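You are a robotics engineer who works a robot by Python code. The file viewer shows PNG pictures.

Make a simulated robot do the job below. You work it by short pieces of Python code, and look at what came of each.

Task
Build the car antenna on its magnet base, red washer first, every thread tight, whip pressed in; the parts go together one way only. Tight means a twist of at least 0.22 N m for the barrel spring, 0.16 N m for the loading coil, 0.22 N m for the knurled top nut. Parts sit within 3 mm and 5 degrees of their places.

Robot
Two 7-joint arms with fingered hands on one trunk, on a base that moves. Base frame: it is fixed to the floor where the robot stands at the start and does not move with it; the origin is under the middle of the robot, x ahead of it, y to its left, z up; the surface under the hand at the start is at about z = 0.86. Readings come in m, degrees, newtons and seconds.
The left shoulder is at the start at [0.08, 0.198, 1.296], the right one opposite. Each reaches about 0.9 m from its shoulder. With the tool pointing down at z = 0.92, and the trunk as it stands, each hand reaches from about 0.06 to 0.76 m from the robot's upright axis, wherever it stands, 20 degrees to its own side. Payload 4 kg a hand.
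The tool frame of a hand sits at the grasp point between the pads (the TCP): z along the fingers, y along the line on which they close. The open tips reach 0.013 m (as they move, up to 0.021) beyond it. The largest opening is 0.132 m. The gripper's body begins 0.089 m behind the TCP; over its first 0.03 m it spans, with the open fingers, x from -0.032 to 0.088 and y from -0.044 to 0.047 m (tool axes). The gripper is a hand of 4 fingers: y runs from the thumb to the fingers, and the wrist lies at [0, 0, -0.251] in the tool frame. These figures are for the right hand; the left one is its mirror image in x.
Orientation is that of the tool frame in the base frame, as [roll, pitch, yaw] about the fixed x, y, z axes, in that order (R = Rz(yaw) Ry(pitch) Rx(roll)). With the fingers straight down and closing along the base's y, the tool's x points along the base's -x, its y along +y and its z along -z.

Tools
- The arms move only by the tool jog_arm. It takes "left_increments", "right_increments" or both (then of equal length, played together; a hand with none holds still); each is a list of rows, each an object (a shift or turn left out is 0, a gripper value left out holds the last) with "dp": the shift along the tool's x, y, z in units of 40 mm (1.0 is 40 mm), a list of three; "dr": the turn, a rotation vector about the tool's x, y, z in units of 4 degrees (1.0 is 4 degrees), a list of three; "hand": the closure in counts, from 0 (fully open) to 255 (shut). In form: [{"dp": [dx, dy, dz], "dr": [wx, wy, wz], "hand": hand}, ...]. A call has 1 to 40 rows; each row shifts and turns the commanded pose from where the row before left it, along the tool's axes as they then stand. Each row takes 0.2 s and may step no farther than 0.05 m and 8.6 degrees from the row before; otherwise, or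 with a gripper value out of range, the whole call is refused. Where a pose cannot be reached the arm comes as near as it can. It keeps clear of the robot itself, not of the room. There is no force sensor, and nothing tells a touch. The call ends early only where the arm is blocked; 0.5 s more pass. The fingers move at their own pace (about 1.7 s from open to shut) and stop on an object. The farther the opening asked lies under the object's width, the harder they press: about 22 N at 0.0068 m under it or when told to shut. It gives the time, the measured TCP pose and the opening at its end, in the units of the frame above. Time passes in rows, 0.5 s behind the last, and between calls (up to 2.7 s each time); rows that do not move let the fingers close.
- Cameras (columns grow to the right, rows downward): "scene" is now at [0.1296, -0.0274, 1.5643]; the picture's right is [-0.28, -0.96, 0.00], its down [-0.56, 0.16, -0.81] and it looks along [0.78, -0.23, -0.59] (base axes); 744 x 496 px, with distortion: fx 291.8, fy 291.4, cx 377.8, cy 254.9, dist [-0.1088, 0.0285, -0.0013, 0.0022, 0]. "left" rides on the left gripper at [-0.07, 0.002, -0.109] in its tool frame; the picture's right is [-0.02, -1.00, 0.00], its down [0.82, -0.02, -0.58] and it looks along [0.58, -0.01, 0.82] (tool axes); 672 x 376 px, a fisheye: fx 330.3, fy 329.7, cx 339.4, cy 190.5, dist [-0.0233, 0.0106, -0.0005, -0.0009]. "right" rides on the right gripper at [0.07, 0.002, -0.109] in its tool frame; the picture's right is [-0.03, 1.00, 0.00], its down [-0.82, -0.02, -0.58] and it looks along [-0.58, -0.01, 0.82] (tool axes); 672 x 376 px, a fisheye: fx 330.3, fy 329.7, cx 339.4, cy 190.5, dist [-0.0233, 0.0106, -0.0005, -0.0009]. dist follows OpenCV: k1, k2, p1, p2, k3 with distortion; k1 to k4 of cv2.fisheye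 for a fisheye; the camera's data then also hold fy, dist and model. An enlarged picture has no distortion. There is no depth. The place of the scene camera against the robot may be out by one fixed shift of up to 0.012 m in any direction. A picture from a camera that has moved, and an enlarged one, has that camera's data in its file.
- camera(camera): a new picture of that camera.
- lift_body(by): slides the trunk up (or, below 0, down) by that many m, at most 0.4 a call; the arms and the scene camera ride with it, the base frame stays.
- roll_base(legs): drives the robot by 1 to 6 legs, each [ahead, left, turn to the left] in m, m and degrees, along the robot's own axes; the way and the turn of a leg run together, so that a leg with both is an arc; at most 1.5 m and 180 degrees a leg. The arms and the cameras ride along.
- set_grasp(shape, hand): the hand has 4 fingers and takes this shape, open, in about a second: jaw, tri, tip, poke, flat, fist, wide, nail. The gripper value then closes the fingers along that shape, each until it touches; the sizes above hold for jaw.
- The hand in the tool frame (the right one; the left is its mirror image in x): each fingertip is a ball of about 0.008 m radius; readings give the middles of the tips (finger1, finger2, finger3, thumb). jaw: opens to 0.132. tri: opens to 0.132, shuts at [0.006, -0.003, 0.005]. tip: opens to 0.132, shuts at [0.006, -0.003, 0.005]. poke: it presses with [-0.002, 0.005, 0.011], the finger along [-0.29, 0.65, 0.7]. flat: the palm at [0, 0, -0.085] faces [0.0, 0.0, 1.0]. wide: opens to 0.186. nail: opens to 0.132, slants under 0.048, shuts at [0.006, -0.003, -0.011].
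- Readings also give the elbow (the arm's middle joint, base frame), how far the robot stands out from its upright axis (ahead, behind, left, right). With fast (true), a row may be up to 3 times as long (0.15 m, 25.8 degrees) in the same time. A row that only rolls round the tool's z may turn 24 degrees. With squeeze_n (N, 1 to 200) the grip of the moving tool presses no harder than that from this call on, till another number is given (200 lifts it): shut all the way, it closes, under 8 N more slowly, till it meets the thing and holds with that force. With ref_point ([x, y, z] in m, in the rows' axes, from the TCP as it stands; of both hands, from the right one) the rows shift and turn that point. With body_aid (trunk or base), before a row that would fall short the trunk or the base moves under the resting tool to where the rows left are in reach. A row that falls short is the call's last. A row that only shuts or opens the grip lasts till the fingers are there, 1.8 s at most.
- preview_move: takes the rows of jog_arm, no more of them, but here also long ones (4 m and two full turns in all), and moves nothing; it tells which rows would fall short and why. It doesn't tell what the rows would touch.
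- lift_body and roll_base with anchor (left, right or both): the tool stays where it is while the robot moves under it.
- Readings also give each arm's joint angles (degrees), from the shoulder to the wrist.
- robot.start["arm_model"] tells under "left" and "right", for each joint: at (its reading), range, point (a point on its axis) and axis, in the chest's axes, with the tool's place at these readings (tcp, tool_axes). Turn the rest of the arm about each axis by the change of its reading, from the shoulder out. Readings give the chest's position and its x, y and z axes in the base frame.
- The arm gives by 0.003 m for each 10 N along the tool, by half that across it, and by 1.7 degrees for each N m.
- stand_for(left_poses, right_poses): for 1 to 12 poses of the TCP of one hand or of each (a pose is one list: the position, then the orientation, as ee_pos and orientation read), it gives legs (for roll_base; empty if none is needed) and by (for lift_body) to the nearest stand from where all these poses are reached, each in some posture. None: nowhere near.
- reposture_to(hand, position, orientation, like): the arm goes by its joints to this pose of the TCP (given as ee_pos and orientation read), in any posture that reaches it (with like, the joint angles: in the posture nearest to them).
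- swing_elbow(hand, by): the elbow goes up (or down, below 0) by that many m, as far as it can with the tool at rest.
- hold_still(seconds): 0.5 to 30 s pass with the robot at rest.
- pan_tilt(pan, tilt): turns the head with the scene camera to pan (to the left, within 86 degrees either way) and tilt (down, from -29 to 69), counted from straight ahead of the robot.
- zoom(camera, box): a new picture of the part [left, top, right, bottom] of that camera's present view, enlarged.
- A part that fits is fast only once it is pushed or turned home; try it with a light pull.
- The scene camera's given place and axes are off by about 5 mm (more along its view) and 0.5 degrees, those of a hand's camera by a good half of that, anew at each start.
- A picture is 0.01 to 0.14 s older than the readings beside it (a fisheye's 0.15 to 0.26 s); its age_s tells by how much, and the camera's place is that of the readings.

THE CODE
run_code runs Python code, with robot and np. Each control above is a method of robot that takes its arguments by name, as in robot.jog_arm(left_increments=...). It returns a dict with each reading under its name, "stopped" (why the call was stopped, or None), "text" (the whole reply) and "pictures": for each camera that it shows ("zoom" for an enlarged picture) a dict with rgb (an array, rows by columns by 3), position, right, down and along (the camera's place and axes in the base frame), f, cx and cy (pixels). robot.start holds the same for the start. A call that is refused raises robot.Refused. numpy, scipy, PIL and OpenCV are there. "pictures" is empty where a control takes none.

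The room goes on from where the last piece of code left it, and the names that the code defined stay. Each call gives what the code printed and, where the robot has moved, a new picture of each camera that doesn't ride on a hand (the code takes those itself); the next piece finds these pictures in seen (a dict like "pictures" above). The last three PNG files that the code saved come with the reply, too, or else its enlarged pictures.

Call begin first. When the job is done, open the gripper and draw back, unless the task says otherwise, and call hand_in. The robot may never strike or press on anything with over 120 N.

Request:
begin()

```text
The code runs in /workdir/runs/start0.
time_s: 0.0
left_ee_pos: [0.4846, 0.2687, 0.9874]
left_orientation: [-180.0, 0.0, -179.9]
left_width: 0.1318
left_shape: jaw
left_fingertips: [[-0.0178, 0.0745, 0.0052], [0.0178, 0.0737, 0.0051], [0.0186, -0.074, 0.0053], [-0.0187, -0.0748, 0.005]]
left_joint angles: [10.0, -18.6, 95.4, 39.9, 69.4, -158.8, 149.5]
left_elbow: [0.1985, 0.2184, 1.1365]
right_ee_pos: [0.5054, -0.1575, 0.9865]
right_orientation: [179.9, 0.0, 180.0]
right_width: 0.1318
right_shape: jaw
right_fingertips: [[0.0181, 0.0736, 0.0051], [-0.0182, 0.0741, 0.0052], [-0.0177, -0.074, 0.0046], [0.0188, -0.0742, 0.0053]]
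right_joint angles: [-5.2, -11.4, 87.7, 41.8, 105.8, 163.9, 21.0]
right_elbow: [0.2227, -0.1885, 1.1271]
trunk travel left (down, up): [-0.706, 0.134]
robot x, y, heading: [0.003, 0.0044, -0.1]
stands out: [0.578, 0.275, 0.352, 0.275]
chest position: [0.0035, 0.0007, 1.2957]
chest axes: [[1.0, 0.0, -0.0021], [0.0, 1.0, -0.0002], [0.0021, 0.0002, 1.0]]
head pan, tilt: [-16.1, 35.9]
at 0 s; pictures: scene
```

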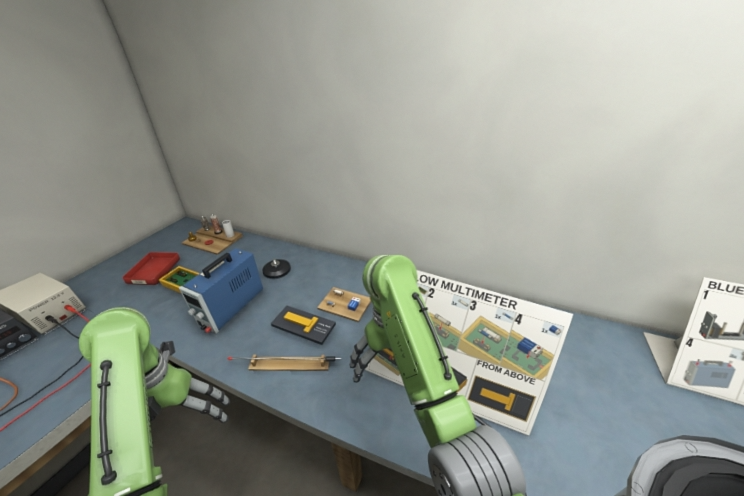

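```python
import pprint
print({k:(v if k not in('pictures','text') else None) for k,v in robot.start.items()})
from PIL import Image
def save(p,name):
    Image.fromarray(np.asarray(p['rgb']).astype('uint8')).save(name)
for i,b in enumerate([[170,195,260,255],[240,240,330,300],[215,320,355,400]]):
    r=robot.zoom(camera='scene',box=b)
    p=r['pictures']['zoom']; save(p,f'z{i}.png'); print({k:v for k,v in p.items() if k!='rgb'}, p['rgb'].shape)
```

```text
{'stopped': None, 'text': None, 'time_s': 0.0, 'left_ee_pos': [0.4846, 0.2687, 0.9874], 'left_orientation': [-180.0, 0.0, -179.9], 'left_width': 0.1318, 'left_shape': 'jaw', 'left_fingertips': [[-0.0178, 0.0745, 0.0052], [0.0178, 0.0737, 0.0051], [0.0186, -0.074, 0.0053], [-0.0187, -0.0748, 0.005]], 'left_joint angles': [10.0, -18.6, 95.4, 39.9, 69.4, -158.8, 149.5], 'left_elbow': [0.1985, 0.2184, 1.1365], 'right_ee_pos': [0.5054, -0.1575, 0.9865], 'right_orientation': [179.9, 0.0, 180.0], 'right_width': 0.1318, 'right_shape': 'jaw', 'right_fingertips': [[0.0181, 0.0736, 0.0051], [-0.0182, 0.0741, 0.0052], [-0.0177, -0.074, 0.0046], [0.0188, -0.0742, 0.0053]], 'right_joint angles': [-5.2, -11.4, 87.7, 41.8, 105.8, 163.9, 21.0], 'right_elbow': [0.2227, -0.1885, 1.1271], 'trunk travel left (down, up)': [-0.706, 0.134], 'robot x, y, heading': [0.003, 0.0044, -0.1], 'stands out': [0.578, 0.275, 0.352, 0.275], 'chest position': [0.0035, 0.0007, 1.2957], 'chest axes': [[1.0, 0.0, -0.0021], [0.0, 1.0, -0.0002], [0.0021, 0.0002, 1.0]], 'head pan, tilt': [-16.1, 35.9], 'pictures': None, 'arm_model': {'left': {'at': [9.96, -18.55, 95.41, 39.94, 69.42, -158.77, 149.45], 'range': [[-107.0, 107.0], [-66.0, 124.0], [-26.0, 95.0], [2.0, 147.0], [-164.0, 164.0], [-164.0, 164.0], [-172.0, 172.0]], 'point': [[0.077, 0.1972, 0.1004], [0.0773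, 0.1972, 0.0004], [0.025, 0.188, -0.159], [0.1941, 0.2177, -0.1617], [0.2959, 0.2356, -0.1496], [0.4781, 0.2676, -0.0557], [0.4784, 0.2677, -0.1257]], 'axis': [[-0.0021, -0.0002, 1.0], [0.1729, -0.9849, 0.0001], [0.1729, -0.9849, 0.0001], [0.1729, -0.9849, 0.0001], [-0.8782, -0.1542, -0.4527], [-0.7481, -0.4403, 0.4964], [-0.0043, -0.0013, 1.0]], 'slides': [False, False, False, False, False, False, False], 'tcp': [0.4792, 0.2679, -0.307], 'tool_axes': [[-1.0, 0.0006, -0.0043], [0.0006, 1.0, 0.0013], [0.0043, 0.0013, -1.0]]}, 'right': {'at': [-5.22, -11.37, 87.74, 41.77, 105.75, 163.93, 20.98], 'range': [[-107.0, 107.0], [-66.0, 124.0], [-26.0, 95.0], [2.0, 147.0], [-164.0, 164.0], [-164.0, 164.0], [-172.0, 172.0]], 'point': [[0.077, -0.1979, 0.1003], [0.0773, -0.1978, 0.0003], [0.0446, -0.2008, -0.1645], [0.2156, -0.1852, -0.1686], [0.3183, -0.1758, -0.1542], [0.5003, -0.1592, -0.0559], [0.5005, -0.1592, -0.1259]], 'axis': [[0.0021, 0.0002, -1.0], [0.091, -0.9959, 0.0], [0.091, -0.9959, 0.0], [0.091, -0.9959, 0.0], [0.8772, 0.0801, 0.4735], [0.8103, 0.3101, -0.4973], [0.0035, 0.0003, -1.0]], 'slides': [False, False, False, False, False, False, False], 'tcp': [0.5011, -0.1591, -0.3073], 'tool_axes': [[-1.0, 0.0001, -0.0035], [0.0001, 1.0, 0.0003], [0.0035, 0.0003, -1.0]]}}}
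{'position': array([ 0.1296, -0.0274,  1.5643]), 'right': array([-2.781e-01, -9.606e-01,  8.000e-04]), 'down': array([-0.5647,  0.1628, -0.8091]), 'along': array([ 0.777 , -0.2255, -0.5877]), 'f': 2147.8, 'cx': 1629.2, 'cy': 482.4, 'age_s': 0.11} (500, 744, 3)
{'position': array([ 0.1296, -0.0274,  1.5643]), 'right': array([-2.781e-01, -9.606e-01,  8.000e-04]), 'down': array([-0.5647,  0.1628, -0.8091]), 'along': array([ 0.777 , -0.2255, -0.5877]), 'f': 2308.0, 'cx': 1123.6, 'cy': 125.9, 'age_s': 0.11} (500, 744, 3)
{'position': array([ 0.1296, -0.0274,  1.5643]), 'right': array([-2.781e-01, -9.606e-01,  8.000e-04]), 'down': array([-0.5647,  0.1628, -0.8091]), 'along': array([ 0.777 , -0.2255, -0.5877]), 'f': 1437.6, 'cx': 857.1, 'cy': -293.9, 'age_s': 0.11} (500, 744, 3)
at 0 s; pictures: z0.png, z1.png, z2.png
```

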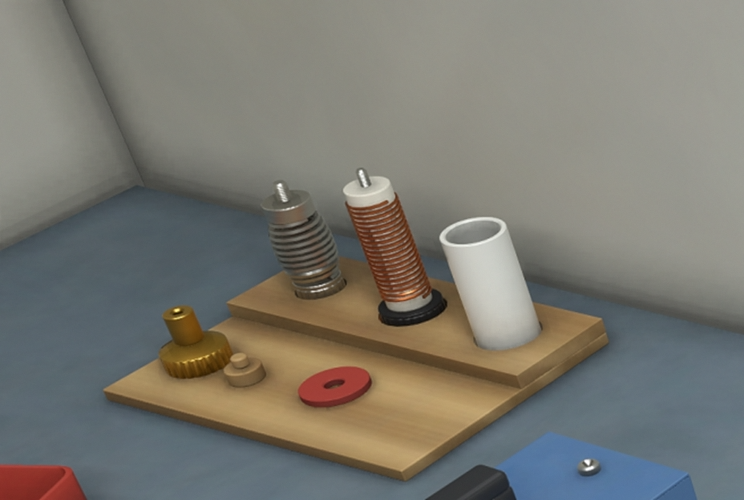

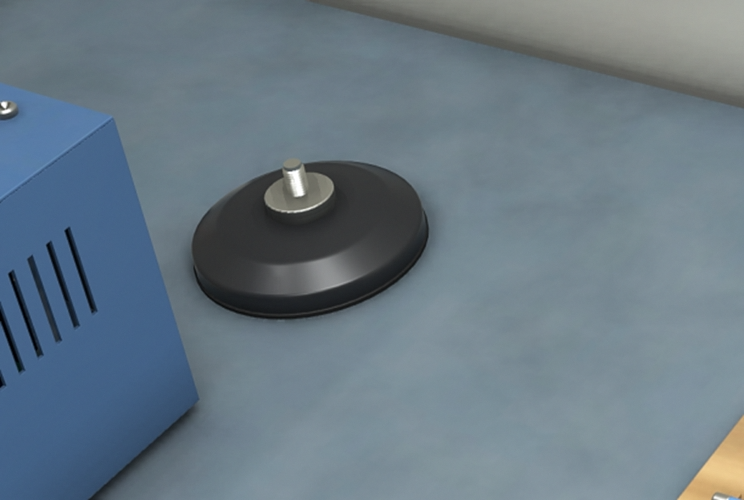

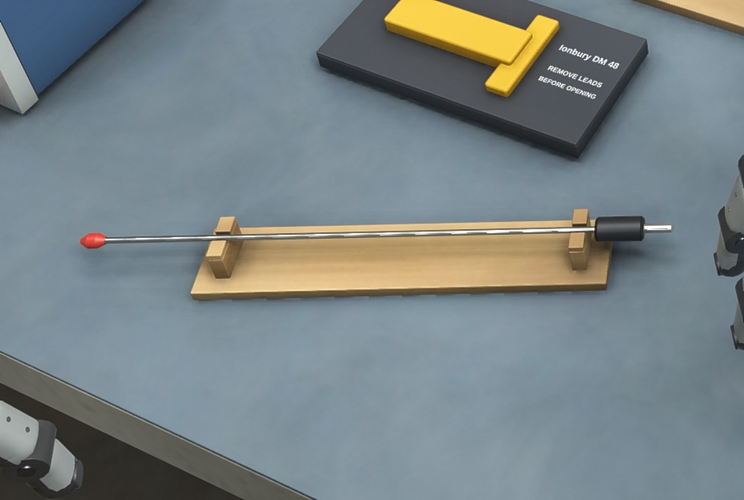

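```python
import cv2
from scipy.spatial.transform import Rotation as Rot
def ray(p,u,v):
    if 'dist' in p and p['dist'] is not None and len(p['dist']):
        K=np.array([[p['f'],0,p['cx']],[0,p.get('fy',p['f']),p['cy']],[0,0,1.]])
        pt=np.array([[[u,v]]],float)
        if 'fish' in str(p.get('model','')):
            x,y=cv2.fisheye.undistortPoints(pt,K,np.array(p['dist'],float))[0,0]
        else:
            x,y=cv2.undistortPoints(pt,K,np.array(p['dist'],float))[0,0]
    else:
        x=(u-p['cx'])/p['f']; y=(v-p['cy'])/p['f']
    d=x*np.array(p['right'])+y*np.array(p['down'])+np.array(p['along'])
    return np.array(p['position']),d/np.linalg.norm(d)
def onz(p,u,v,z):
    o,d=ray(p,u,v); return o+d*(z-o[2])/d[2]
p0=robot.start['pictures']['scene']; print({k:v for k,v in p0.items() if k!='rgb'})
for n,(u,v) in dict(base=(277,270),board=(212,243),whipL=(231,359),whipR=(341,359),psu=(220,310),edge1=(228,392),edge2=(430,485),corner=(186,216)).items():
    print(n,onz(p0,u,v,0.86).round(3))
r=robot.pan_tilt(pan=25,tilt=35); save(r['pictures']['scene'],'a.png')
r=robot.pan_tilt(pan=-60,tilt=35); save(r['pictures']['scene'],'b.png')
r=robot.pan_tilt(pan=5,tilt=40); print(r['text'])
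```

```text
{'position': array([ 0.1296, -0.0274,  1.5643]), 'right': array([-2.781e-01, -9.606e-01,  8.000e-04]), 'down': array([-0.5647,  0.1628, -0.8091]), 'along': array([ 0.777 , -0.2255, -0.5877]), 'f': 291.8, 'cx': 377.8, 'cy': 254.9, 'fy': 291.4, 'dist': array([-0.1088,  0.0285, -0.0013,  0.0022,  0.    ]), 'model': 'radial', 'age_s': 0.11}
base [1.073 0.107 0.86 ]
board [1.356 0.399 0.86 ]
whipL [0.693 0.243 0.86 ]
whipR [ 0.615 -0.062  0.86 ]
psu [0.904 0.3   0.86 ]
edge1 [0.589 0.241 0.86 ]
edge2 [ 0.265 -0.177  0.86 ]
corner [1.684 0.591 0.86 ]
Traceback (most recent call last):
  File "code2", line 20, in <module>
    r=robot.pan_tilt(pan=25,tilt=35); save(r['pictures']['scene'],'a.png')
                                           ~~~~~~~~~~~~~^^^^^^^^^
KeyError: 'scene'
at 1 s; pictures: scene
```

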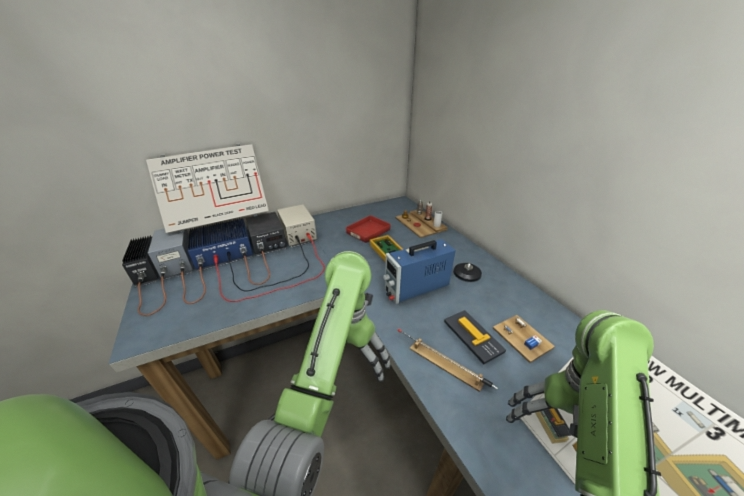

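```python
p=seen['scene']
for n,(u,v) in dict(base=(467,273),board=(421,225),corner=(406,196),inner=(345,305),e1=(430,420),e2=(478,495),l1=(113,365),l2=(320,303),lb=(131,287),wall1=(570,305),wall2=(470,237),psu1=(396,303),psu2=(451,284),tray=(367,232),leg=(218,452),leg2=(432,493)).items():
    print(n,onz(p,u,v,0.86).round(3), onz(p,u,v,0).round(3))
def cam(c='scene',name=None):
    r=robot.camera(camera=c); p=r['pictures'][c]
    if name: save(p,name)
    return p
robot.pan_tilt(pan=-60,tilt=35); pa=cam('scene','a.png')
robot.pan_tilt(pan=80,tilt=45); pb=cam('scene','b.png')
r=robot.pan_tilt(pan=20,tilt=62); print(r['text'])
```

```text
base [1.072 0.102 0.86 ] [2.225 0.174 0.   ]
board [1.361 0.385 0.86 ] [2.866 0.802 0.   ]
corner [1.662 0.577 0.86 ] [3.534 1.227 0.   ]
inner [0.72  0.445 0.86 ] [1.446 0.935 0.   ]
e1 [0.468 0.067 0.86 ] [0.885 0.097 0.   ]
e2 [ 0.359 -0.068  0.86 ] [ 0.643 -0.203  0.   ]
l1 [0.2   0.933 0.86 ] [0.292 2.018 0.   ]
l2 [0.691 0.528 0.86 ] [1.382 1.118 0.   ]
lb [0.43 1.25 0.86] [0.801 2.721 0.   ]
wall1 [ 1.042 -0.27   0.86 ] [ 2.16  -0.652  0.   ]
wall2 [1.35  0.142 0.86 ] [2.842 0.262 0.   ]
psu1 [0.803 0.292 0.86 ] [1.629 0.595 0.   ]
psu2 [0.981 0.144 0.86 ] [2.023 0.267 0.   ]
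tray [1.187 0.597 0.86 ] [2.481 1.271 0.   ]
leg [0.188 0.469 0.86 ] [0.266 0.987 0.   ]
leg2 [0.325 0.018 0.86 ] [ 0.568 -0.013  0.   ]
time_s: 7.8
left_ee_pos: [0.4845, 0.2683, 0.9876]
left_orientation: [-180.0, -0.1, -179.9]
left_width: 0.1318
left_shape: jaw
left_fingertips: [[-0.0178, 0.0745, 0.0052], [0.0178, 0.0737, 0.0051], [0.0186, -0.074, 0.0053], [-0.0187, -0.0748, 0.005]]
left_joint angles: [9.9, -18.6, 95.6, 39.7, 69.5, -158.8, 149.6]
left_elbow: [0.1985, 0.2184, 1.1365]
right_ee_pos: [0.5055, -0.1574, 0.9863]
right_orientation: [179.9, -0.1, 180.0]
right_width: 0.1318
right_shape: jaw
right_fingertips: [[0.0181, 0.0736, 0.0051], [-0.0182, 0.0741, 0.0052], [-0.0177, -0.074, 0.0046], [0.0188, -0.0742, 0.0053]]
right_joint angles: [-5.2, -11.3, 87.7, 41.7, 105.7, 163.9, 21.0]
right_elbow: [0.2227, -0.1885, 1.1271]
trunk travel left (down, up): [-0.706, 0.134]
robot x, y, heading: [0.003, 0.0044, -0.1]
stands out: [0.578, 0.275, 0.351, 0.275]
chest position: [0.0036, 0.0008, 1.2957]
chest axes: [[1.0, 0.0, -0.0021], [0.0, 1.0, -0.0003], [0.0021, 0.0003, 1.0]]
head pan, tilt: [19.9, 62.1]
at 8 s; pictures: scene, a.png, b.png
```

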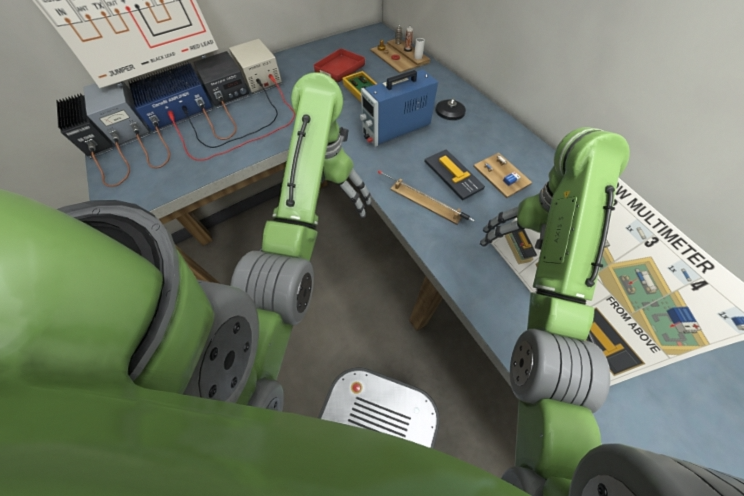

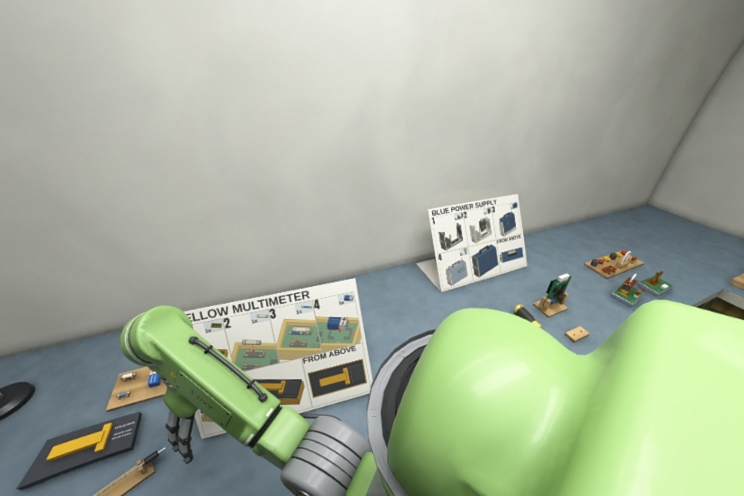

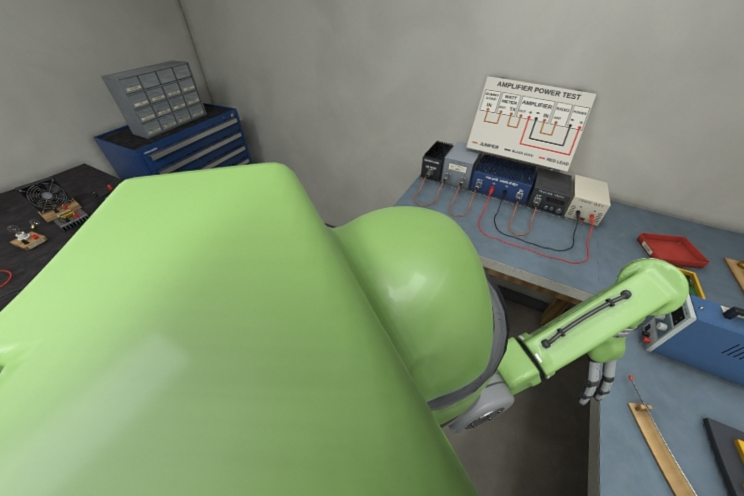

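```python
def proj(p,P):
    P=np.atleast_2d(np.array(P,float))
    d=P-np.array(p['position'])
    c=np.stack([d@np.array(p['right']),d@np.array(p['down']),d@np.array(p['along'])],1)
    z=np.maximum(c[:,2],1e-6)
    x=c[:,0]/z;y=c[:,1]/z
    fy=p.get('fy',p['f'])
    dist=p.get('dist',None)
    if dist is not None and len(dist):
        if 'fish' in str(p.get('model','')):
            r=np.hypot(c[:,0],c[:,1])+1e-12; th=np.arctan2(r,c[:,2])
            k=dist; td=th*(1+k[0]*th**2+k[1]*th**4+k[2]*th**6+k[3]*th**8)
            x=c[:,0]/r*td;y=c[:,1]/r*td
        else:
            k1,k2,p1,p2,k3=dist; r2=x*x+y*y; s=1+k1*r2+k2*r2**2+k3*r2**3
            x,y=x*s+2*p1*x*y+p2*(r2+2*x*x), y*s+p1*(r2+2*y*y)+2*p2*x*y
            x=np.where(c[:,2]>0.01,x,1e4)
    return np.stack([x*p['f']+p['cx'],y*fy+p['cy']],1)
def ortho(p,xr,yr,z,res,grid=0.1):
    xs=np.arange(xr[1],xr[0],-res); ys=np.arange(yr[1],yr[0],-res)
    X,Y=np.meshgrid(xs,ys,indexing='ij')
    uv=proj(p,np.stack([X.ravel(),Y.ravel(),np.full(X.size,z)],1)).astype(np.float32)
    im=cv2.remap(np.ascontiguousarray(p['rgb']).astype('uint8'),uv[:,0].reshape(X.shape),uv[:,1].reshape(X.shape),cv2.INTER_LINEAR)
    if grid:
        for x in np.arange(np.ceil(xr[0]/grid)*grid,xr[1],grid):
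            i=int(round((xr[1]-x)/res)); cv2.line(im,(0,i),(im.shape[1],i),(255,255,0),1); cv2.putText(im,f'{x:.2f}',(0,i-2),0,0.4,(255,0,0),1)
        for y in np.arange(np.ceil(yr[0]/grid)*grid,yr[1],grid):
            j=int(round((yr[1]-y)/res)); cv2.line(im,(j,0),(j,im.shape[0]),(255,255,0),1); cv2.putText(im,f'{y:.2f}',(j+1,12),0,0.35,(255,0,0),1)
    return im
Image.fromarray(ortho(p,(-0.2,1.8),(-0.7,1.4),0.86,0.002)).save('a.png')
Image.fromarray(ortho(seen['scene'],(-0.2,1.8),(-0.7,1.4),0.86,0.002)).save('b.png')
print(robot.stand_for(left_poses=[[1.3,0.45,0.9,180,0,180]]))
print(robot.stand_for(right_poses=[[1.3,0.4,0.9,180,0,180],[1.07,0.1,0.9,180,0,180]]))
```

```text
{'stopped': None, 'text': 'legs: [[0.675, 0.375, 0.0], [0.0, 0.0, -15.0]]\nby: -0.1', 'legs': [[0.675, 0.375, 0.0], [0.0, 0.0, -15.0]], 'by': -0.1, 'pictures': {}}
{'stopped': None, 'text': 'legs: [[0.675, 0.525, 0.0], [0.0, 0.0, 15.0]]\nby: 0.0', 'legs': [[0.675, 0.525, 0.0], [0.0, 0.0, 15.0]], 'by': 0.0, 'pictures': {}}
at 8 s; pictures: scene, a.png, b.png
```

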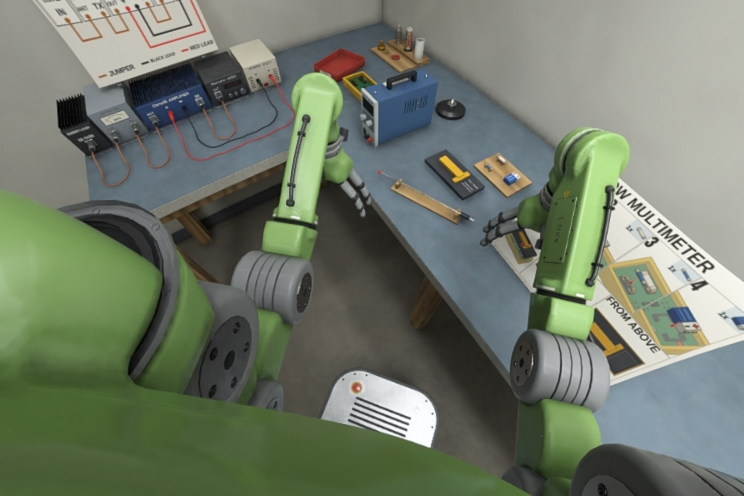

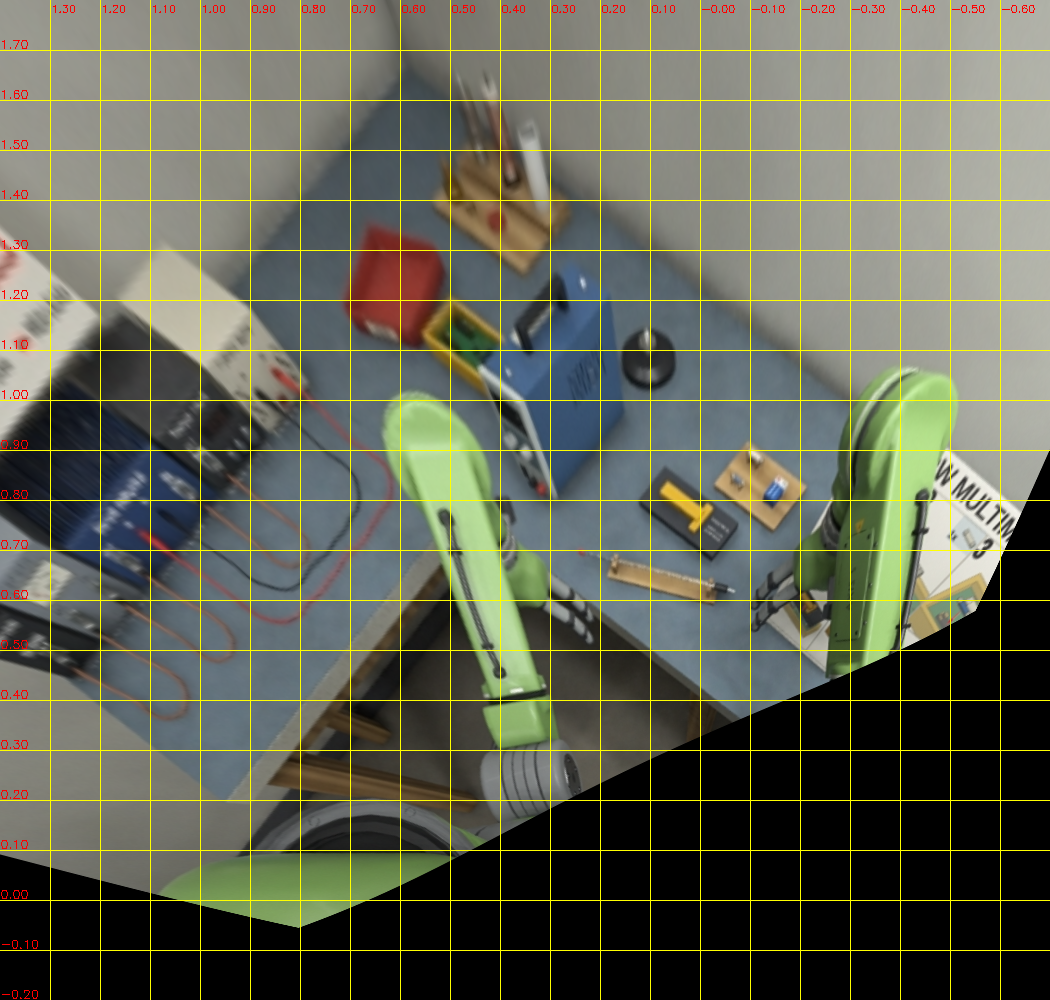

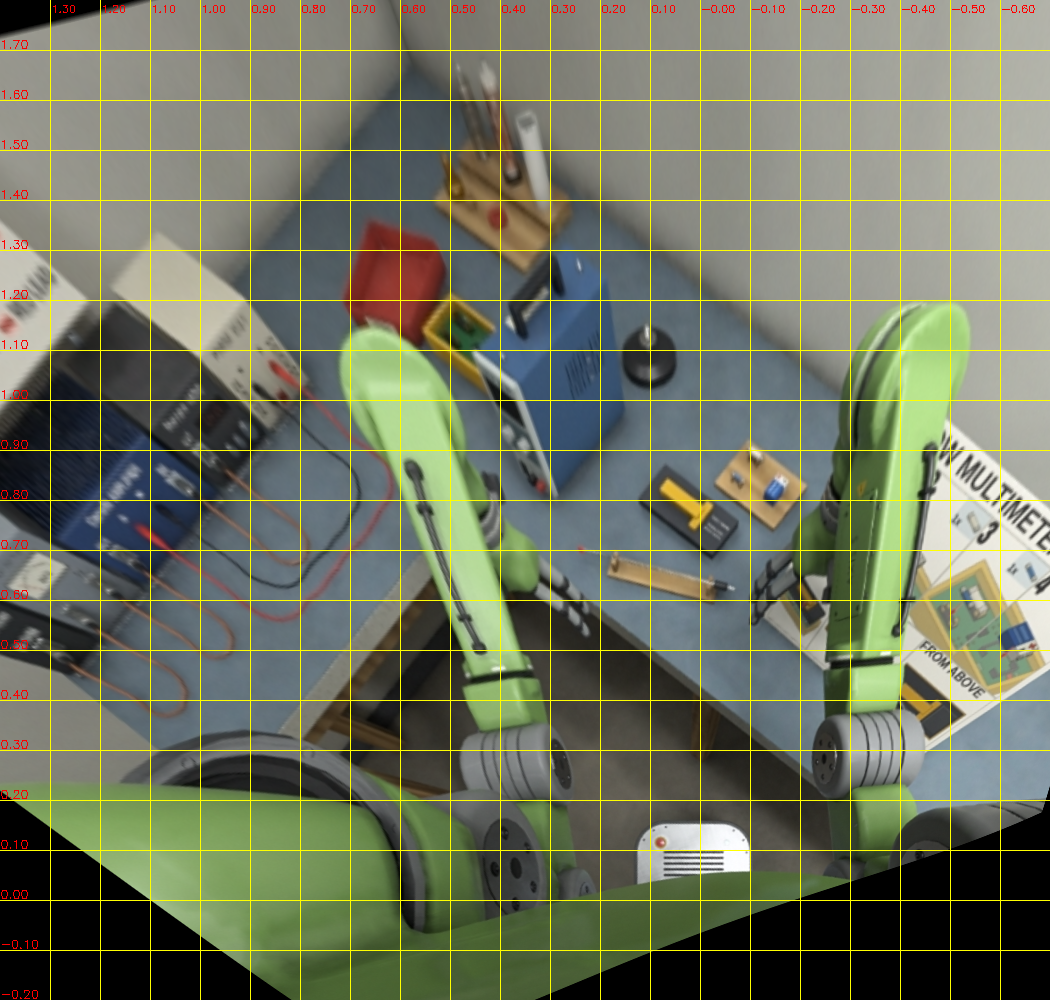

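```python
pl=cam('left','a.png'); pr=cam('right','b.png')
print({k:v for k,v in pl.items() if k!='rgb'})
print({k:v for k,v in pr.items() if k!='rgb'})
import time
```

```text
{'position': array([0.553 , 0.2698, 1.0969]), 'right': array([ 0.0248, -0.9997, -0.0017]), 'down': array([-0.8158, -0.0213,  0.578 ]), 'along': array([-0.5778, -0.013 , -0.816 ]), 'f': 330.3, 'cx': 339.4, 'cy': 190.5, 'fy': 329.7, 'dist': array([-0.0233,  0.0106, -0.0005, -0.0009]), 'model': 'fisheye', 'age_s': 0.22}
{'position': array([ 0.4348, -0.1561,  1.0957]), 'right': array([ 2.550e-02,  9.997e-01, -3.000e-04]), 'down': array([ 0.8173, -0.0206,  0.5759]), 'along': array([ 0.5757, -0.0149, -0.8176]), 'f': 330.3, 'cx': 339.4, 'cy': 190.5, 'fy': 329.7, 'dist': array([-0.0233,  0.0106, -0.0005, -0.0009]), 'model': 'fisheye', 'age_s': 0.211}
at 8 s; pictures: a.png, b.png
```

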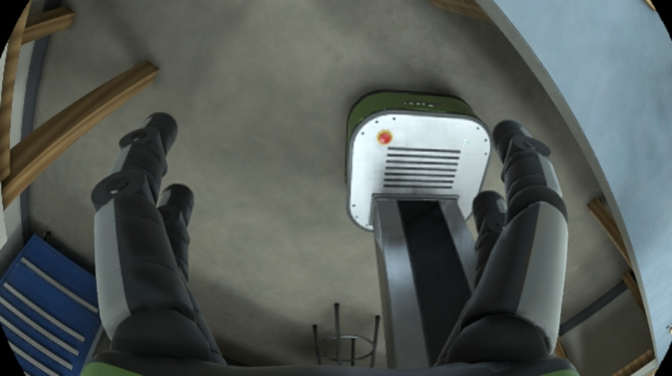

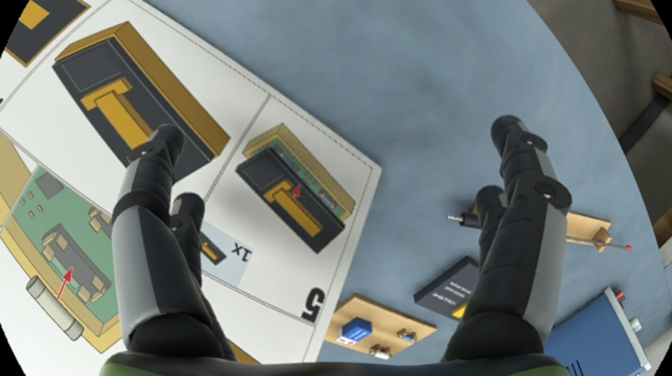

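```python
def tri(obs):
    A=np.zeros((3,3));b=np.zeros(3);R=[]
    for p,(u,v) in obs:
        o,d=ray(p,u,v); M=np.eye(3)-np.outer(d,d); A+=M;b+=M@o;R.append((o,M))
    X=np.linalg.solve(A,b)
    return X,[round(float(np.linalg.norm(M@(X-o))),4) for o,M in R]
ps=seen['scene']
X,e=tri([(ps,(358,388)),(pl,(384,137))]);print(X,e)
zt=X[2]-0.015
for n,(u,v) in dict(frontL=(375,113),frontR=(465,118),left=(348,180),right=(491,150),colL=(372,197),colR=(458,197),colLback=(374,230),backL=(358,228)).items():
    print(n,onz(pl,u,v,zt).round(3))
for n,(u,v) in dict(legA=(150,75),legB=(68,17),legC=(440,3),fL=(365,93),fR=(455,95),stool=(337,305)).items():
    print(n,onz(pl,u,v,0).round(3))
for n,(u,v) in dict(leg=(418,325),leg2=(205,240)).items():
    print(n,onz(ps,u,v,0).round(3))
# bench edge from right hand cam and scene: table height check with whip board corner
print(tri([(ps,(380,173)),(pr,(629,248))]))
print(tri([(ps,(473,220)),(pr,(449,217))]))
```

```text
[0.12927656 0.12644498 0.21696051] [0.002, 0.002]
frontL [0.198 0.159 0.202]
frontR [ 0.201 -0.121  0.202]
left [-0.038  0.229  0.202]
right [ 0.096 -0.24   0.202]
colL [-0.105  0.145  0.202]
colR [-0.098 -0.164  0.202]
colLback [-0.255  0.124  0.202]
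backL [-0.246  0.184  0.202]
legA [0.291 0.978 0.   ]
legB [0.604 1.365 0.   ]
legC [ 0.533 -0.056  0.   ]
fL [0.193 0.174 0.   ]
fR [ 0.209 -0.153  0.   ]
stool [-1.029  0.246  0.   ]
leg [ 0.534 -0.043  0.   ]
leg2 [0.583 1.366 0.   ]
(array([0.68406059, 0.2279864 , 0.88229355]), [0.0047, 0.0047])
(array([ 0.61235848, -0.0645412 ,  0.88022676]), [0.0041, 0.0041])
at 8 s; pictures: none, as the robot has not moved
```

```python
S={}
def upd(r):
    global S
    S.update({k:v for k,v in r.items() if k not in('pictures',)})
    if r.get('stopped'): print('STOPPED:',r['stopped'])
    return r
def pose(h):
    return np.array(S[h+'_ee_pos'],float), Rot.from_euler('xyz',S[h+'_orientation'],degrees=True).as_matrix()
def eul(R): return Rot.from_matrix(R).as_euler('xyz',degrees=True)
def Rz(a): return Rot.from_euler('z',a,degrees=True).as_matrix()
def Rax(ax,a):
    ax=np.array(ax,float); return Rot.from_rotvec(ax/np.linalg.norm(ax)*np.radians(a)).as_matrix()
DOWN=np.diag([-1.,1,-1])
def down(yaw): return Rz(yaw)@DOWN
def rows_between(p0,R0,p1,R1,step=0.03,astep=7,hand=None,n=None):
    rv=Rot.from_matrix(R0.T@R1).as_rotvec()
    if n is None: n=max(1,int(np.ceil(max(np.linalg.norm(p1-p0)/step,np.degrees(np.linalg.norm(rv))/astep)-1e-9)))
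    rows=[];R=R0.copy()
    for i in range(n):
        row={'dp':(R.T@(p1-p0)/n/0.04).tolist(),'dr':(np.degrees(rv)/n/4).tolist()}
        if hand is not None: row['hand']=int(hand)
        rows.append(row); R=R@Rot.from_rotvec(rv/n).as_matrix()
    return rows
def jog(h,rows,**kw):
    r=None
    for i in range(0,len(rows),40):
        r=upd(robot.jog_arm(**{h+'_increments':rows[i:i+40]},**kw))
        if r.get('stopped'): break
    return r
def path_rows(h,wps,step=0.03,astep=7,hand=None):
    p,R=pose(h);rows=[]
    for p1,R1 in wps:
        p1=p if p1 is None else np.array(p1,float); R1=R if R1 is None else R1
        rows+=rows_between(p,R,p1,R1,step,astep,hand);p,R=p1,R1
    return rows
def move(h,p1=None,R1=None,step=0.03,astep=7,hand=None,quiet=False,**kw):
    r=jog(h,path_rows(h,[(p1,R1)],step,astep,hand),**kw)
    if not quiet: st(h)
    return r
def prev(h,wps):
    rows=path_rows(h,wps,0.05,10)
    if len(rows)>40: rows=path_rows(h,wps,0.1,25)
    r=robot.preview_move(**{h+'_increments':rows}); print(r['text']); return r
def st(h):
    print(h,S[h+'_ee_pos'],S[h+'_orientation'],'w',S[h+'_width'],'q',S[h+'_joint angles'],'elb',S[h+'_elbow'],'chest',S['chest position'])
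upd(robot.lift_body(by=0.12)); st('left'); st('right')
pL,RL=pose('left')
prev('left',[(pL,down(150))]); prev('left',[(pL,down(-150))])
```

```text
left [0.4833, 0.2683, 1.1061] [-180.0, -0.1, -179.9] w 0.1318 q [9.9, -18.7, 96.5, 38.9, 69.3, -158.7, 149.4] elb [0.1971, 0.2169, 1.2511] chest [0.0026, 0.0001, 1.412]
right [0.5061, -0.1578, 1.1071] [179.9, -0.1, 180.0] w 0.1318 q [-5.3, -11.1, 88.3, 41.1, 105.0, 164.7, 20.3] elb [0.2188, -0.1843, 1.2447] chest [0.0026, 0.0001, 1.412]
left hand would fall short: row 3, 4, 5, 6, 7, 8, 9, 10, 11, 12, 13, 14, 15 (row 3: joint 3, 7 at its end (1 is at the shoulder); short by 0.002 m and 5.0 degrees; another posture of the arm reaches the last pose; with body_aid the robot looks for a place from which the rows are in reach)
left fingertips at the last pose, as now bent (base frame): [[0.43, 0.213, 1.102], [0.461, 0.195, 1.102], [0.535, 0.323, 1.103], [0.504, 0.341, 1.103]]
every row is in reach
left fingertips at the last pose, as now bent (base frame): [[0.504, 0.195, 1.102], [0.535, 0.213, 1.103], [0.461, 0.341, 1.103], [0.43, 0.323, 1.102]]
at 10 s; pictures: scene
```

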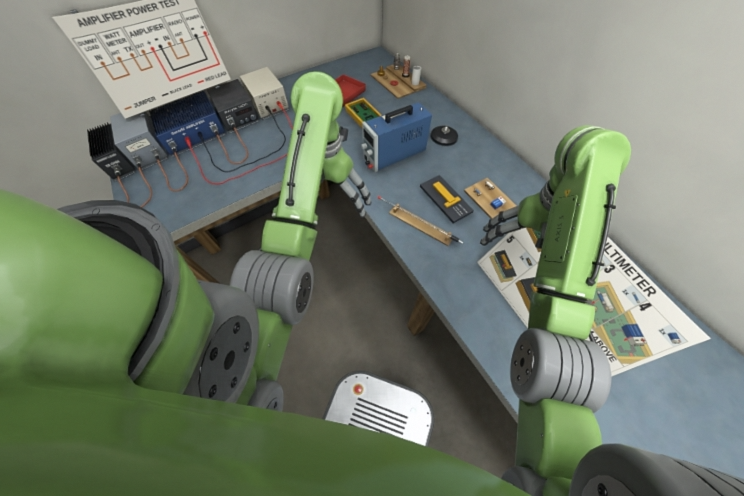

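```python
wps=[((0.36,0.42,1.10),down(-60)),((0.36,0.42,1.05),down(-120)),((0.36,0.42,1.0),down(-173))]
prev('left',wps)
jog('left',path_rows('left',wps,0.03,8)); st('left')
pl2=cam('left','a.png')
```

```text
left hand would fall short: row 2, 3, 4, 5, 6, 7, 8 (row 2: joint 3, 6 at its end (1 is at the shoulder); short by 0.01 m and 3.0 degrees; another posture of the arm reaches the last pose; with body_aid the robot looks for a place from which the rows are in reach)
left fingertips at the last pose, as now bent (base frame): [[0.35, 0.345, 0.996], [0.386, 0.349, 0.997], [0.369, 0.496, 0.997], [0.333, 0.492, 0.997]]
left [0.4598, 0.2966, 1.1046] [179.7, 0.3, 168.8] w 0.1318 q [14.6, -24.1, 96.3, 46.4, 74.1, -163.8, 138.3] elb [0.1752, 0.2243, 1.2408] chest [0.0024, 0.0001, 1.412]
at 11 s; pictures: scene, a.png
```

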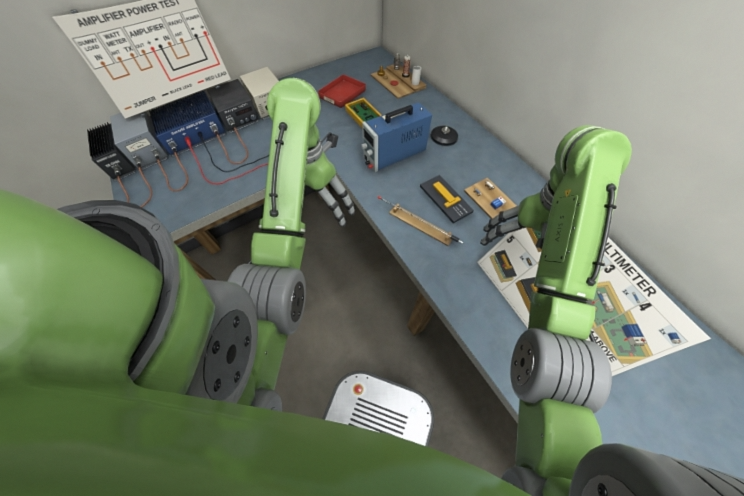

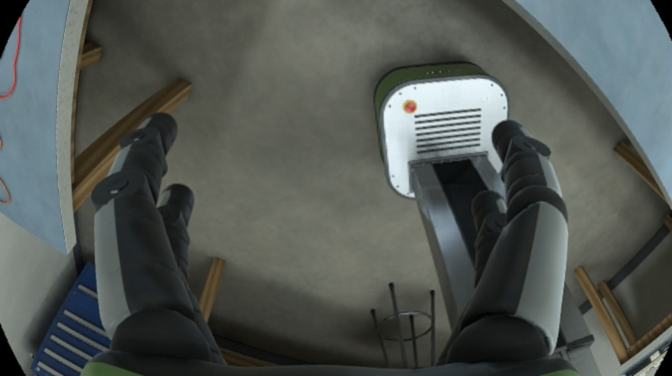

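```python
from scipy.optimize import least_squares
AM=robot.start['arm_model']
def fk_chest(h,q,pts=False):
    m=AM[h];R=np.eye(3);t=np.zeros(3);P=[]
    for i in range(7):
        a=np.array(m['axis'][i]);a=a/np.linalg.norm(a);c=np.array(m['point'][i])
        P.append(R@c+t)
        Ri=Rot.from_rotvec(a*np.radians(q[i]-m['at'][i])).as_matrix()
        t=R@(c-Ri@c)+t;R=R@Ri
    p=R@np.array(m['tcp'])+t; Rt=R@np.array(m['tool_axes']).T
    return (p,Rt,np.array(P)) if pts else (p,Rt)
def chest():
    return np.array(S['chest position']),np.array(S['chest axes']).T
def fk(h,q,ch=None):
    c,Rc=ch or chest();p,R,P=fk_chest(h,q,True);return c+Rc@p,Rc@R,c+P@Rc.T
def mkchest(x,y,hd,z): return np.array([x,y,z]),Rz(hd)
def ik(h,p,R,q0=None,ch=None,marg=3,reg=2e-4):
    q0=np.array(S[h+'_joint angles'] if q0 is None else q0,float)
    rg=np.array(AM[h]['range']);lo=rg[:,0]+marg;hi=rg[:,1]-marg
    def f(q):
        pp,RR,_=fk(h,q,ch)
        return np.r_[(pp-p)*10,Rot.from_matrix(R.T@RR).as_rotvec()*2,reg*(q-q0)*0.1]
    s=least_squares(f,np.clip(q0,lo+1e-3,hi-1e-3),bounds=(lo,hi),max_nfev=60,x_scale=50)
    e=s.fun
    return s.x,np.linalg.norm(e[:3])/10,np.degrees(np.linalg.norm(e[3:6])/2)
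for h in('left','right'):
    p_,R_,P=fk(h,S[h+'_joint angles']);print(p_.round(4),eul(R_).round(1),S[h+'_ee_pos'],S[h+'_orientation']);print(P.round(3))
p_,R_,P=fk_chest('right',[0,90,0,2,0,0,0],True);print(p_.round(3),R_.round(2),P.round(3))
p_,R_,P=fk_chest('right',[0,0,0,0,0,0,0],True);print(p_.round(3),R_.round(2),P.round(3))
p_,R_,P=fk_chest('left',[0,0,0,0,0,0,0],True);print(p_.round(3),R_.round(2),P.round(3))
```

```text
[0.457  0.2956 1.105 ] [179.7   0.5 168.8] [0.4598, 0.2966, 1.1046] [179.7, 0.3, 168.8]
[[0.08  0.197 1.512]
 [0.08  0.197 1.412]
 [0.013 0.18  1.259]
 [0.179 0.223 1.242]
 [0.278 0.249 1.257]
 [0.455 0.295 1.356]
 [0.455 0.295 1.286]]
[ 0.5031 -0.1593  1.1072] [-1.8e+02  1.0e-01 -1.8e+02] [0.5056, -0.1581, 1.1074] [179.9, -0.1, 180.0]
[[ 0.08  -0.198  1.512]
 [ 0.08  -0.198  1.412]
 [ 0.047 -0.201  1.247]
 [ 0.218 -0.185  1.246]
 [ 0.321 -0.176  1.26 ]
 [ 0.503 -0.159  1.359]
 [ 0.503 -0.159  1.289]]
[ 0.971 -0.198  0.022] [[ 0.   -0.04  1.  ]
 [ 1.   -0.   -0.  ]
 [ 0.    1.    0.04]] [[ 0.077 -0.198  0.1  ]
 [ 0.077 -0.198  0.   ]
 [ 0.245 -0.198  0.001]
 [ 0.413 -0.198  0.037]
 [ 0.512 -0.198  0.005]
 [ 0.719 -0.198  0.012]
 [ 0.789 -0.198  0.015]]
[ 0.079 -0.198 -0.892] [[ 0.  1.  0.]
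 [ 1. -0.  0.]
 [ 0.  0. -1.]] [[ 0.077 -0.198  0.1  ]
 [ 0.077 -0.198  0.   ]
 [ 0.078 -0.198 -0.168]
 [ 0.114 -0.198 -0.336]
 [ 0.078 -0.198 -0.433]
 [ 0.079 -0.198 -0.641]
 [ 0.079 -0.198 -0.711]]
[ 0.079  0.197 -0.892] [[ 0.  1.  0.]
 [ 1. -0.  0.]
 [ 0.  0. -1.]] [[ 0.077  0.197  0.1  ]
 [ 0.077  0.197  0.   ]
 [ 0.078  0.197 -0.168]
 [ 0.114  0.197 -0.335]
 [ 0.078  0.197 -0.433]
 [ 0.079  0.197 -0.641]
 [ 0.079  0.197 -0.711]]
at 11 s; pictures: none, as the robot has not moved
```

```python
wps=[((0.42,0.50,1.09),down(-100))]
prev('left',wps)
r=robot.zoom(camera='scene',box=[330,50,480,190]); pz=r['pictures']['zoom']; save(pz,'a.png')
```

```text
every row is in reach
left fingertips at the last pose, as now bent (base frame): [[0.491, 0.47, 1.085], [0.497, 0.505, 1.085], [0.352, 0.531, 1.085], [0.345, 0.496, 1.085]]
at 11 s; pictures: scene, a.png
```

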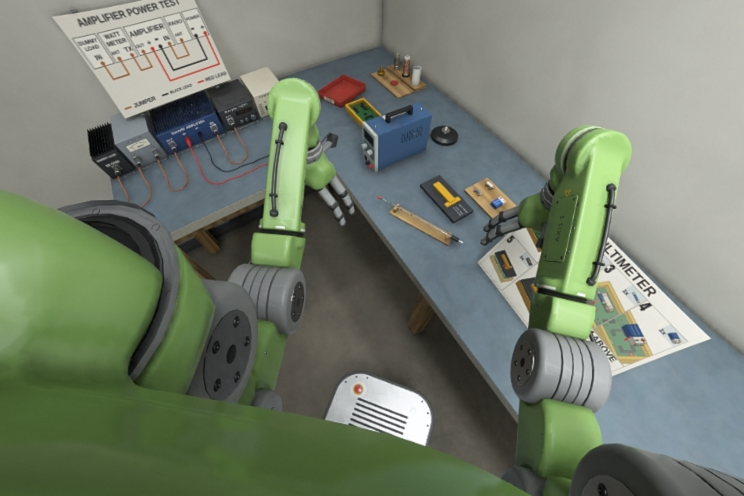

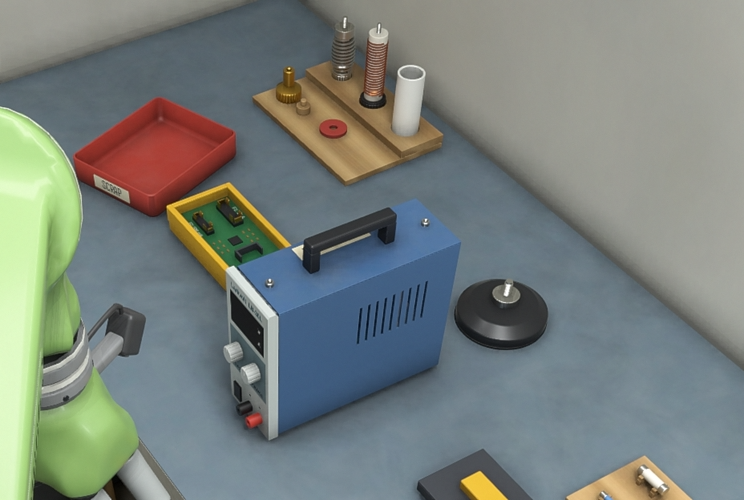

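```python
def frame(z,x):
    z=np.array(z,float);z/=np.linalg.norm(z);x=np.array(x,float);x=x-z*(x@z);x/=np.linalg.norm(x)
    return np.stack([x,np.cross(z,x),z],1)
b=onz(pz,270,438,0.86); print('psu corner',b)
def height_above(p,u,v,b):
    o,d=ray(p,u,v); t=((b[:2]-o[:2])@d[:2])/(d[:2]@d[:2]); return o+t*d
print(height_above(pz,273,316,b))
R1=frame((0.0,-0.8,-0.6),(-1,0,0))
wps=[((0.44,0.42,1.09),down(-10)),((0.42,0.30,1.12),R1)]
prev('left',wps); print(ik('left',np.array(wps[1][0]),R1))
```

```text
psu corner [0.80501573 0.28978057 0.86      ]
[0.80642293 0.28597618 1.01885702]
left hand would fall short: row 5, 6, 7, 8, 9 (row 5: joint 3, 6 at its end (1 is at the shoulder); short by 0.011 m and 5.0 degrees; no clear posture reaches the last pose from here; it does with the base -0.071 m ahead and 0.071 to the left; it does with the tool turned by [21.0, -13.0, 17.0] degrees about the base axes; with body_aid the robot looks for a place from which the rows are in reach)
left fingertips at the last pose, as now bent (base frame): [[0.439, 0.341, 1.058], [0.403, 0.341, 1.058], [0.403, 0.252, 1.176], [0.439, 0.252, 1.176]]
(array([  41.16074348,   -5.55817778,   92.        ,    5.        ,
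        120.32463778, -161.        ,  136.5743845 ]), np.float64(0.042483396643714935), np.float64(6.081310764426133))
at 11 s; pictures: scene
```

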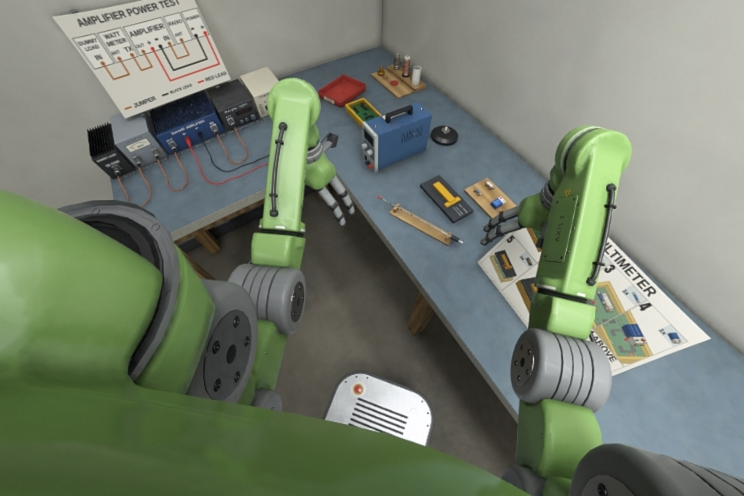

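```python
for p1,z in [((0.5,0.15,1.2),(0.2,-0.9,-0.35)),((0.48,0.2,1.2),(0.1,-0.9,-0.3)),((0.45,0.2,1.2),(0.0,-0.9,-0.3)),((0.48,0.3,1.2),(0.1,-0.9,-0.3)),((0.45,0.25,1.25),(0.0,-1,0))]:
    R1=frame(z,(-1,0,0)); q,e1,e2=ik('left',np.array(p1),R1); print(p1,z,q.round(0),round(e1,3),round(e2,1))
```

```text
(0.5, 0.15, 1.2) (0.2, -0.9, -0.35) [  26.  -21.   92.   36.  126. -139.  150.] 0.0 0.0
(0.48, 0.2, 1.2) (0.1, -0.9, -0.3) [  33.  -13.   92.   22.  147. -161.  163.] 0.003 1.0
(0.45, 0.2, 1.2) (0.0, -0.9, -0.3) [  33.  -21.   92.   32.  149. -161.  165.] 0.02 7.7
(0.48, 0.3, 1.2) (0.1, -0.9, -0.3) [  43.   -1.   92.    5.  143. -161.  153.] 0.017 8.9
(0.45, 0.25, 1.25) (0.0, -1, 0) [  39.  -14.   92.   20.  161. -159.  167.] 0.031 12.9
at 11 s; pictures: none, as the robot has not moved
```

```python
R1=frame((0.2,-0.9,-0.35),(-1,0,0))
wps=[((0.52,0.22,1.13),frame((0.2,-0.45,-0.85),(-1,0,0))),((0.5,0.15,1.2),R1)]
r=prev('left',wps)
if 'every row' in r['text']:
    jog('left',path_rows('left',wps,0.03,6)); st('left')
    pl3=cam('left','a.png')
```

```text
every row is in reach
left fingertips at the last pose, as now bent (base frame): [[0.519, 0.176, 1.131], [0.484, 0.169, 1.128], [0.484, 0.116, 1.266], [0.52, 0.123, 1.269]]
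left [0.5002, 0.1494, 1.2004] [-110.8, 3.8, -169.3] w 0.1318 q [26.3, -20.5, 91.8, 38.6, 129.1, -141.2, 155.2] elb [0.1796, 0.2486, 1.222] chest [0.0021, 0.0006, 1.3985]
at 15 s; pictures: scene, a.png
```

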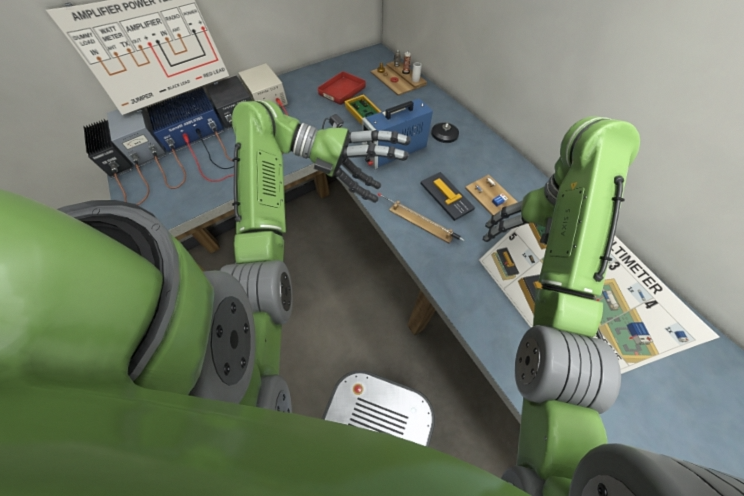

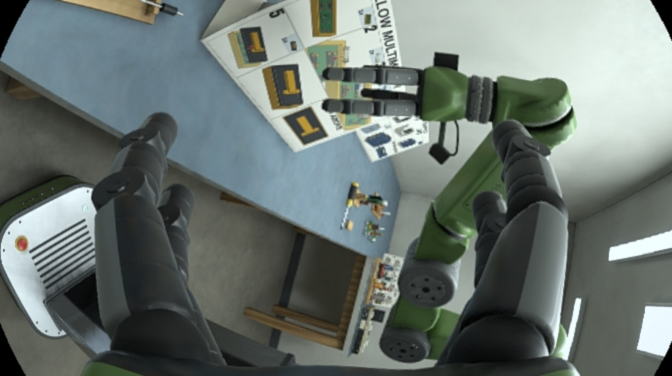

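```python
ps=seen['scene']
def uv(P): return np.array([P[0]*0.79-P[1]*0.612,P[0]*0.612+P[1]*0.79]).round(3)
for px in [(322,197),(326,192),(317,192),(416,333)]:
    P=onz(ps,*px,0);print(P.round(3),uv(P))
for p1,z in [((0.5,0.0,1.2),(-0.25,-0.9,-0.3)),((0.55,0.0,1.2),(-0.25,-0.9,-0.3)),((0.55,0.03,1.2),(-0.15,-0.9,-0.3))]:
    R1=frame(z,(-1,0,0)); q,e1,e2=ik('left',np.array(p1),R1); print(p1,z,q.round(0),round(e1,3),round(e2,1))
r=robot.zoom(camera='scene',box=[260,140,380,230]); save(r['pictures']['zoom'],'a.png')
```

```text
[1.209 0.85  0.   ] [0.435 1.411]
[1.261 0.842 0.   ] [0.481 1.437]
[1.239 0.904 0.   ] [0.426 1.472]
[ 0.516 -0.05  -0.   ] [0.438 0.277]
(0.5, 0.0, 1.2) (-0.25, -0.9, -0.3) [   4.    3.   78.   22.  135. -147.  162.] 0.0 0.0
(0.55, 0.0, 1.2) (-0.25, -0.9, -0.3) [   4.   20.   63.   18.  132. -145.  157.] 0.0 0.0
(0.55, 0.03, 1.2) (-0.15, -0.9, -0.3) [   8.   13.   69.   21.  130. -142.  156.] 0.0 0.0
at 15 s; pictures: a.png
```

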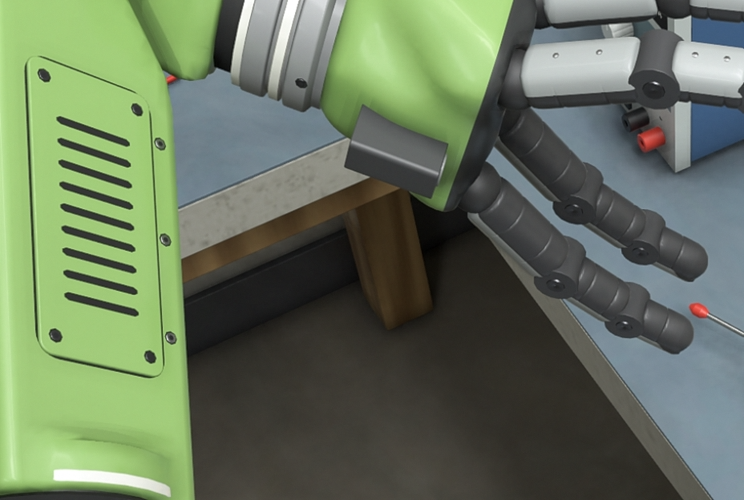

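```python
R1=frame((-0.3,-0.9,-0.3),(-1,0,0))
wps=[((0.53,0.01,1.2),R1)]
r=prev('left',wps)
if 'every row' in r['text']:
    jog('left',path_rows('left',wps,0.03,6)); st('left')
    pl3=cam('left','a.png')
```

```text
every row is in reach
left fingertips at the last pose, as now bent (base frame): [[0.547, 0.025, 1.127], [0.513, 0.035, 1.13], [0.512, -0.012, 1.27], [0.546, -0.022, 1.267]]
left [0.5294, 0.0096, 1.2005] [-107.7, -5.2, 163.3] w 0.1318 q [4.2, 16.7, 71.4, 9.5, 136.2, -150.5, 158.3] elb [0.2972, 0.2153, 1.2725] chest [0.0022, 0.0009, 1.4038]
at 17 s; pictures: scene, a.png
```

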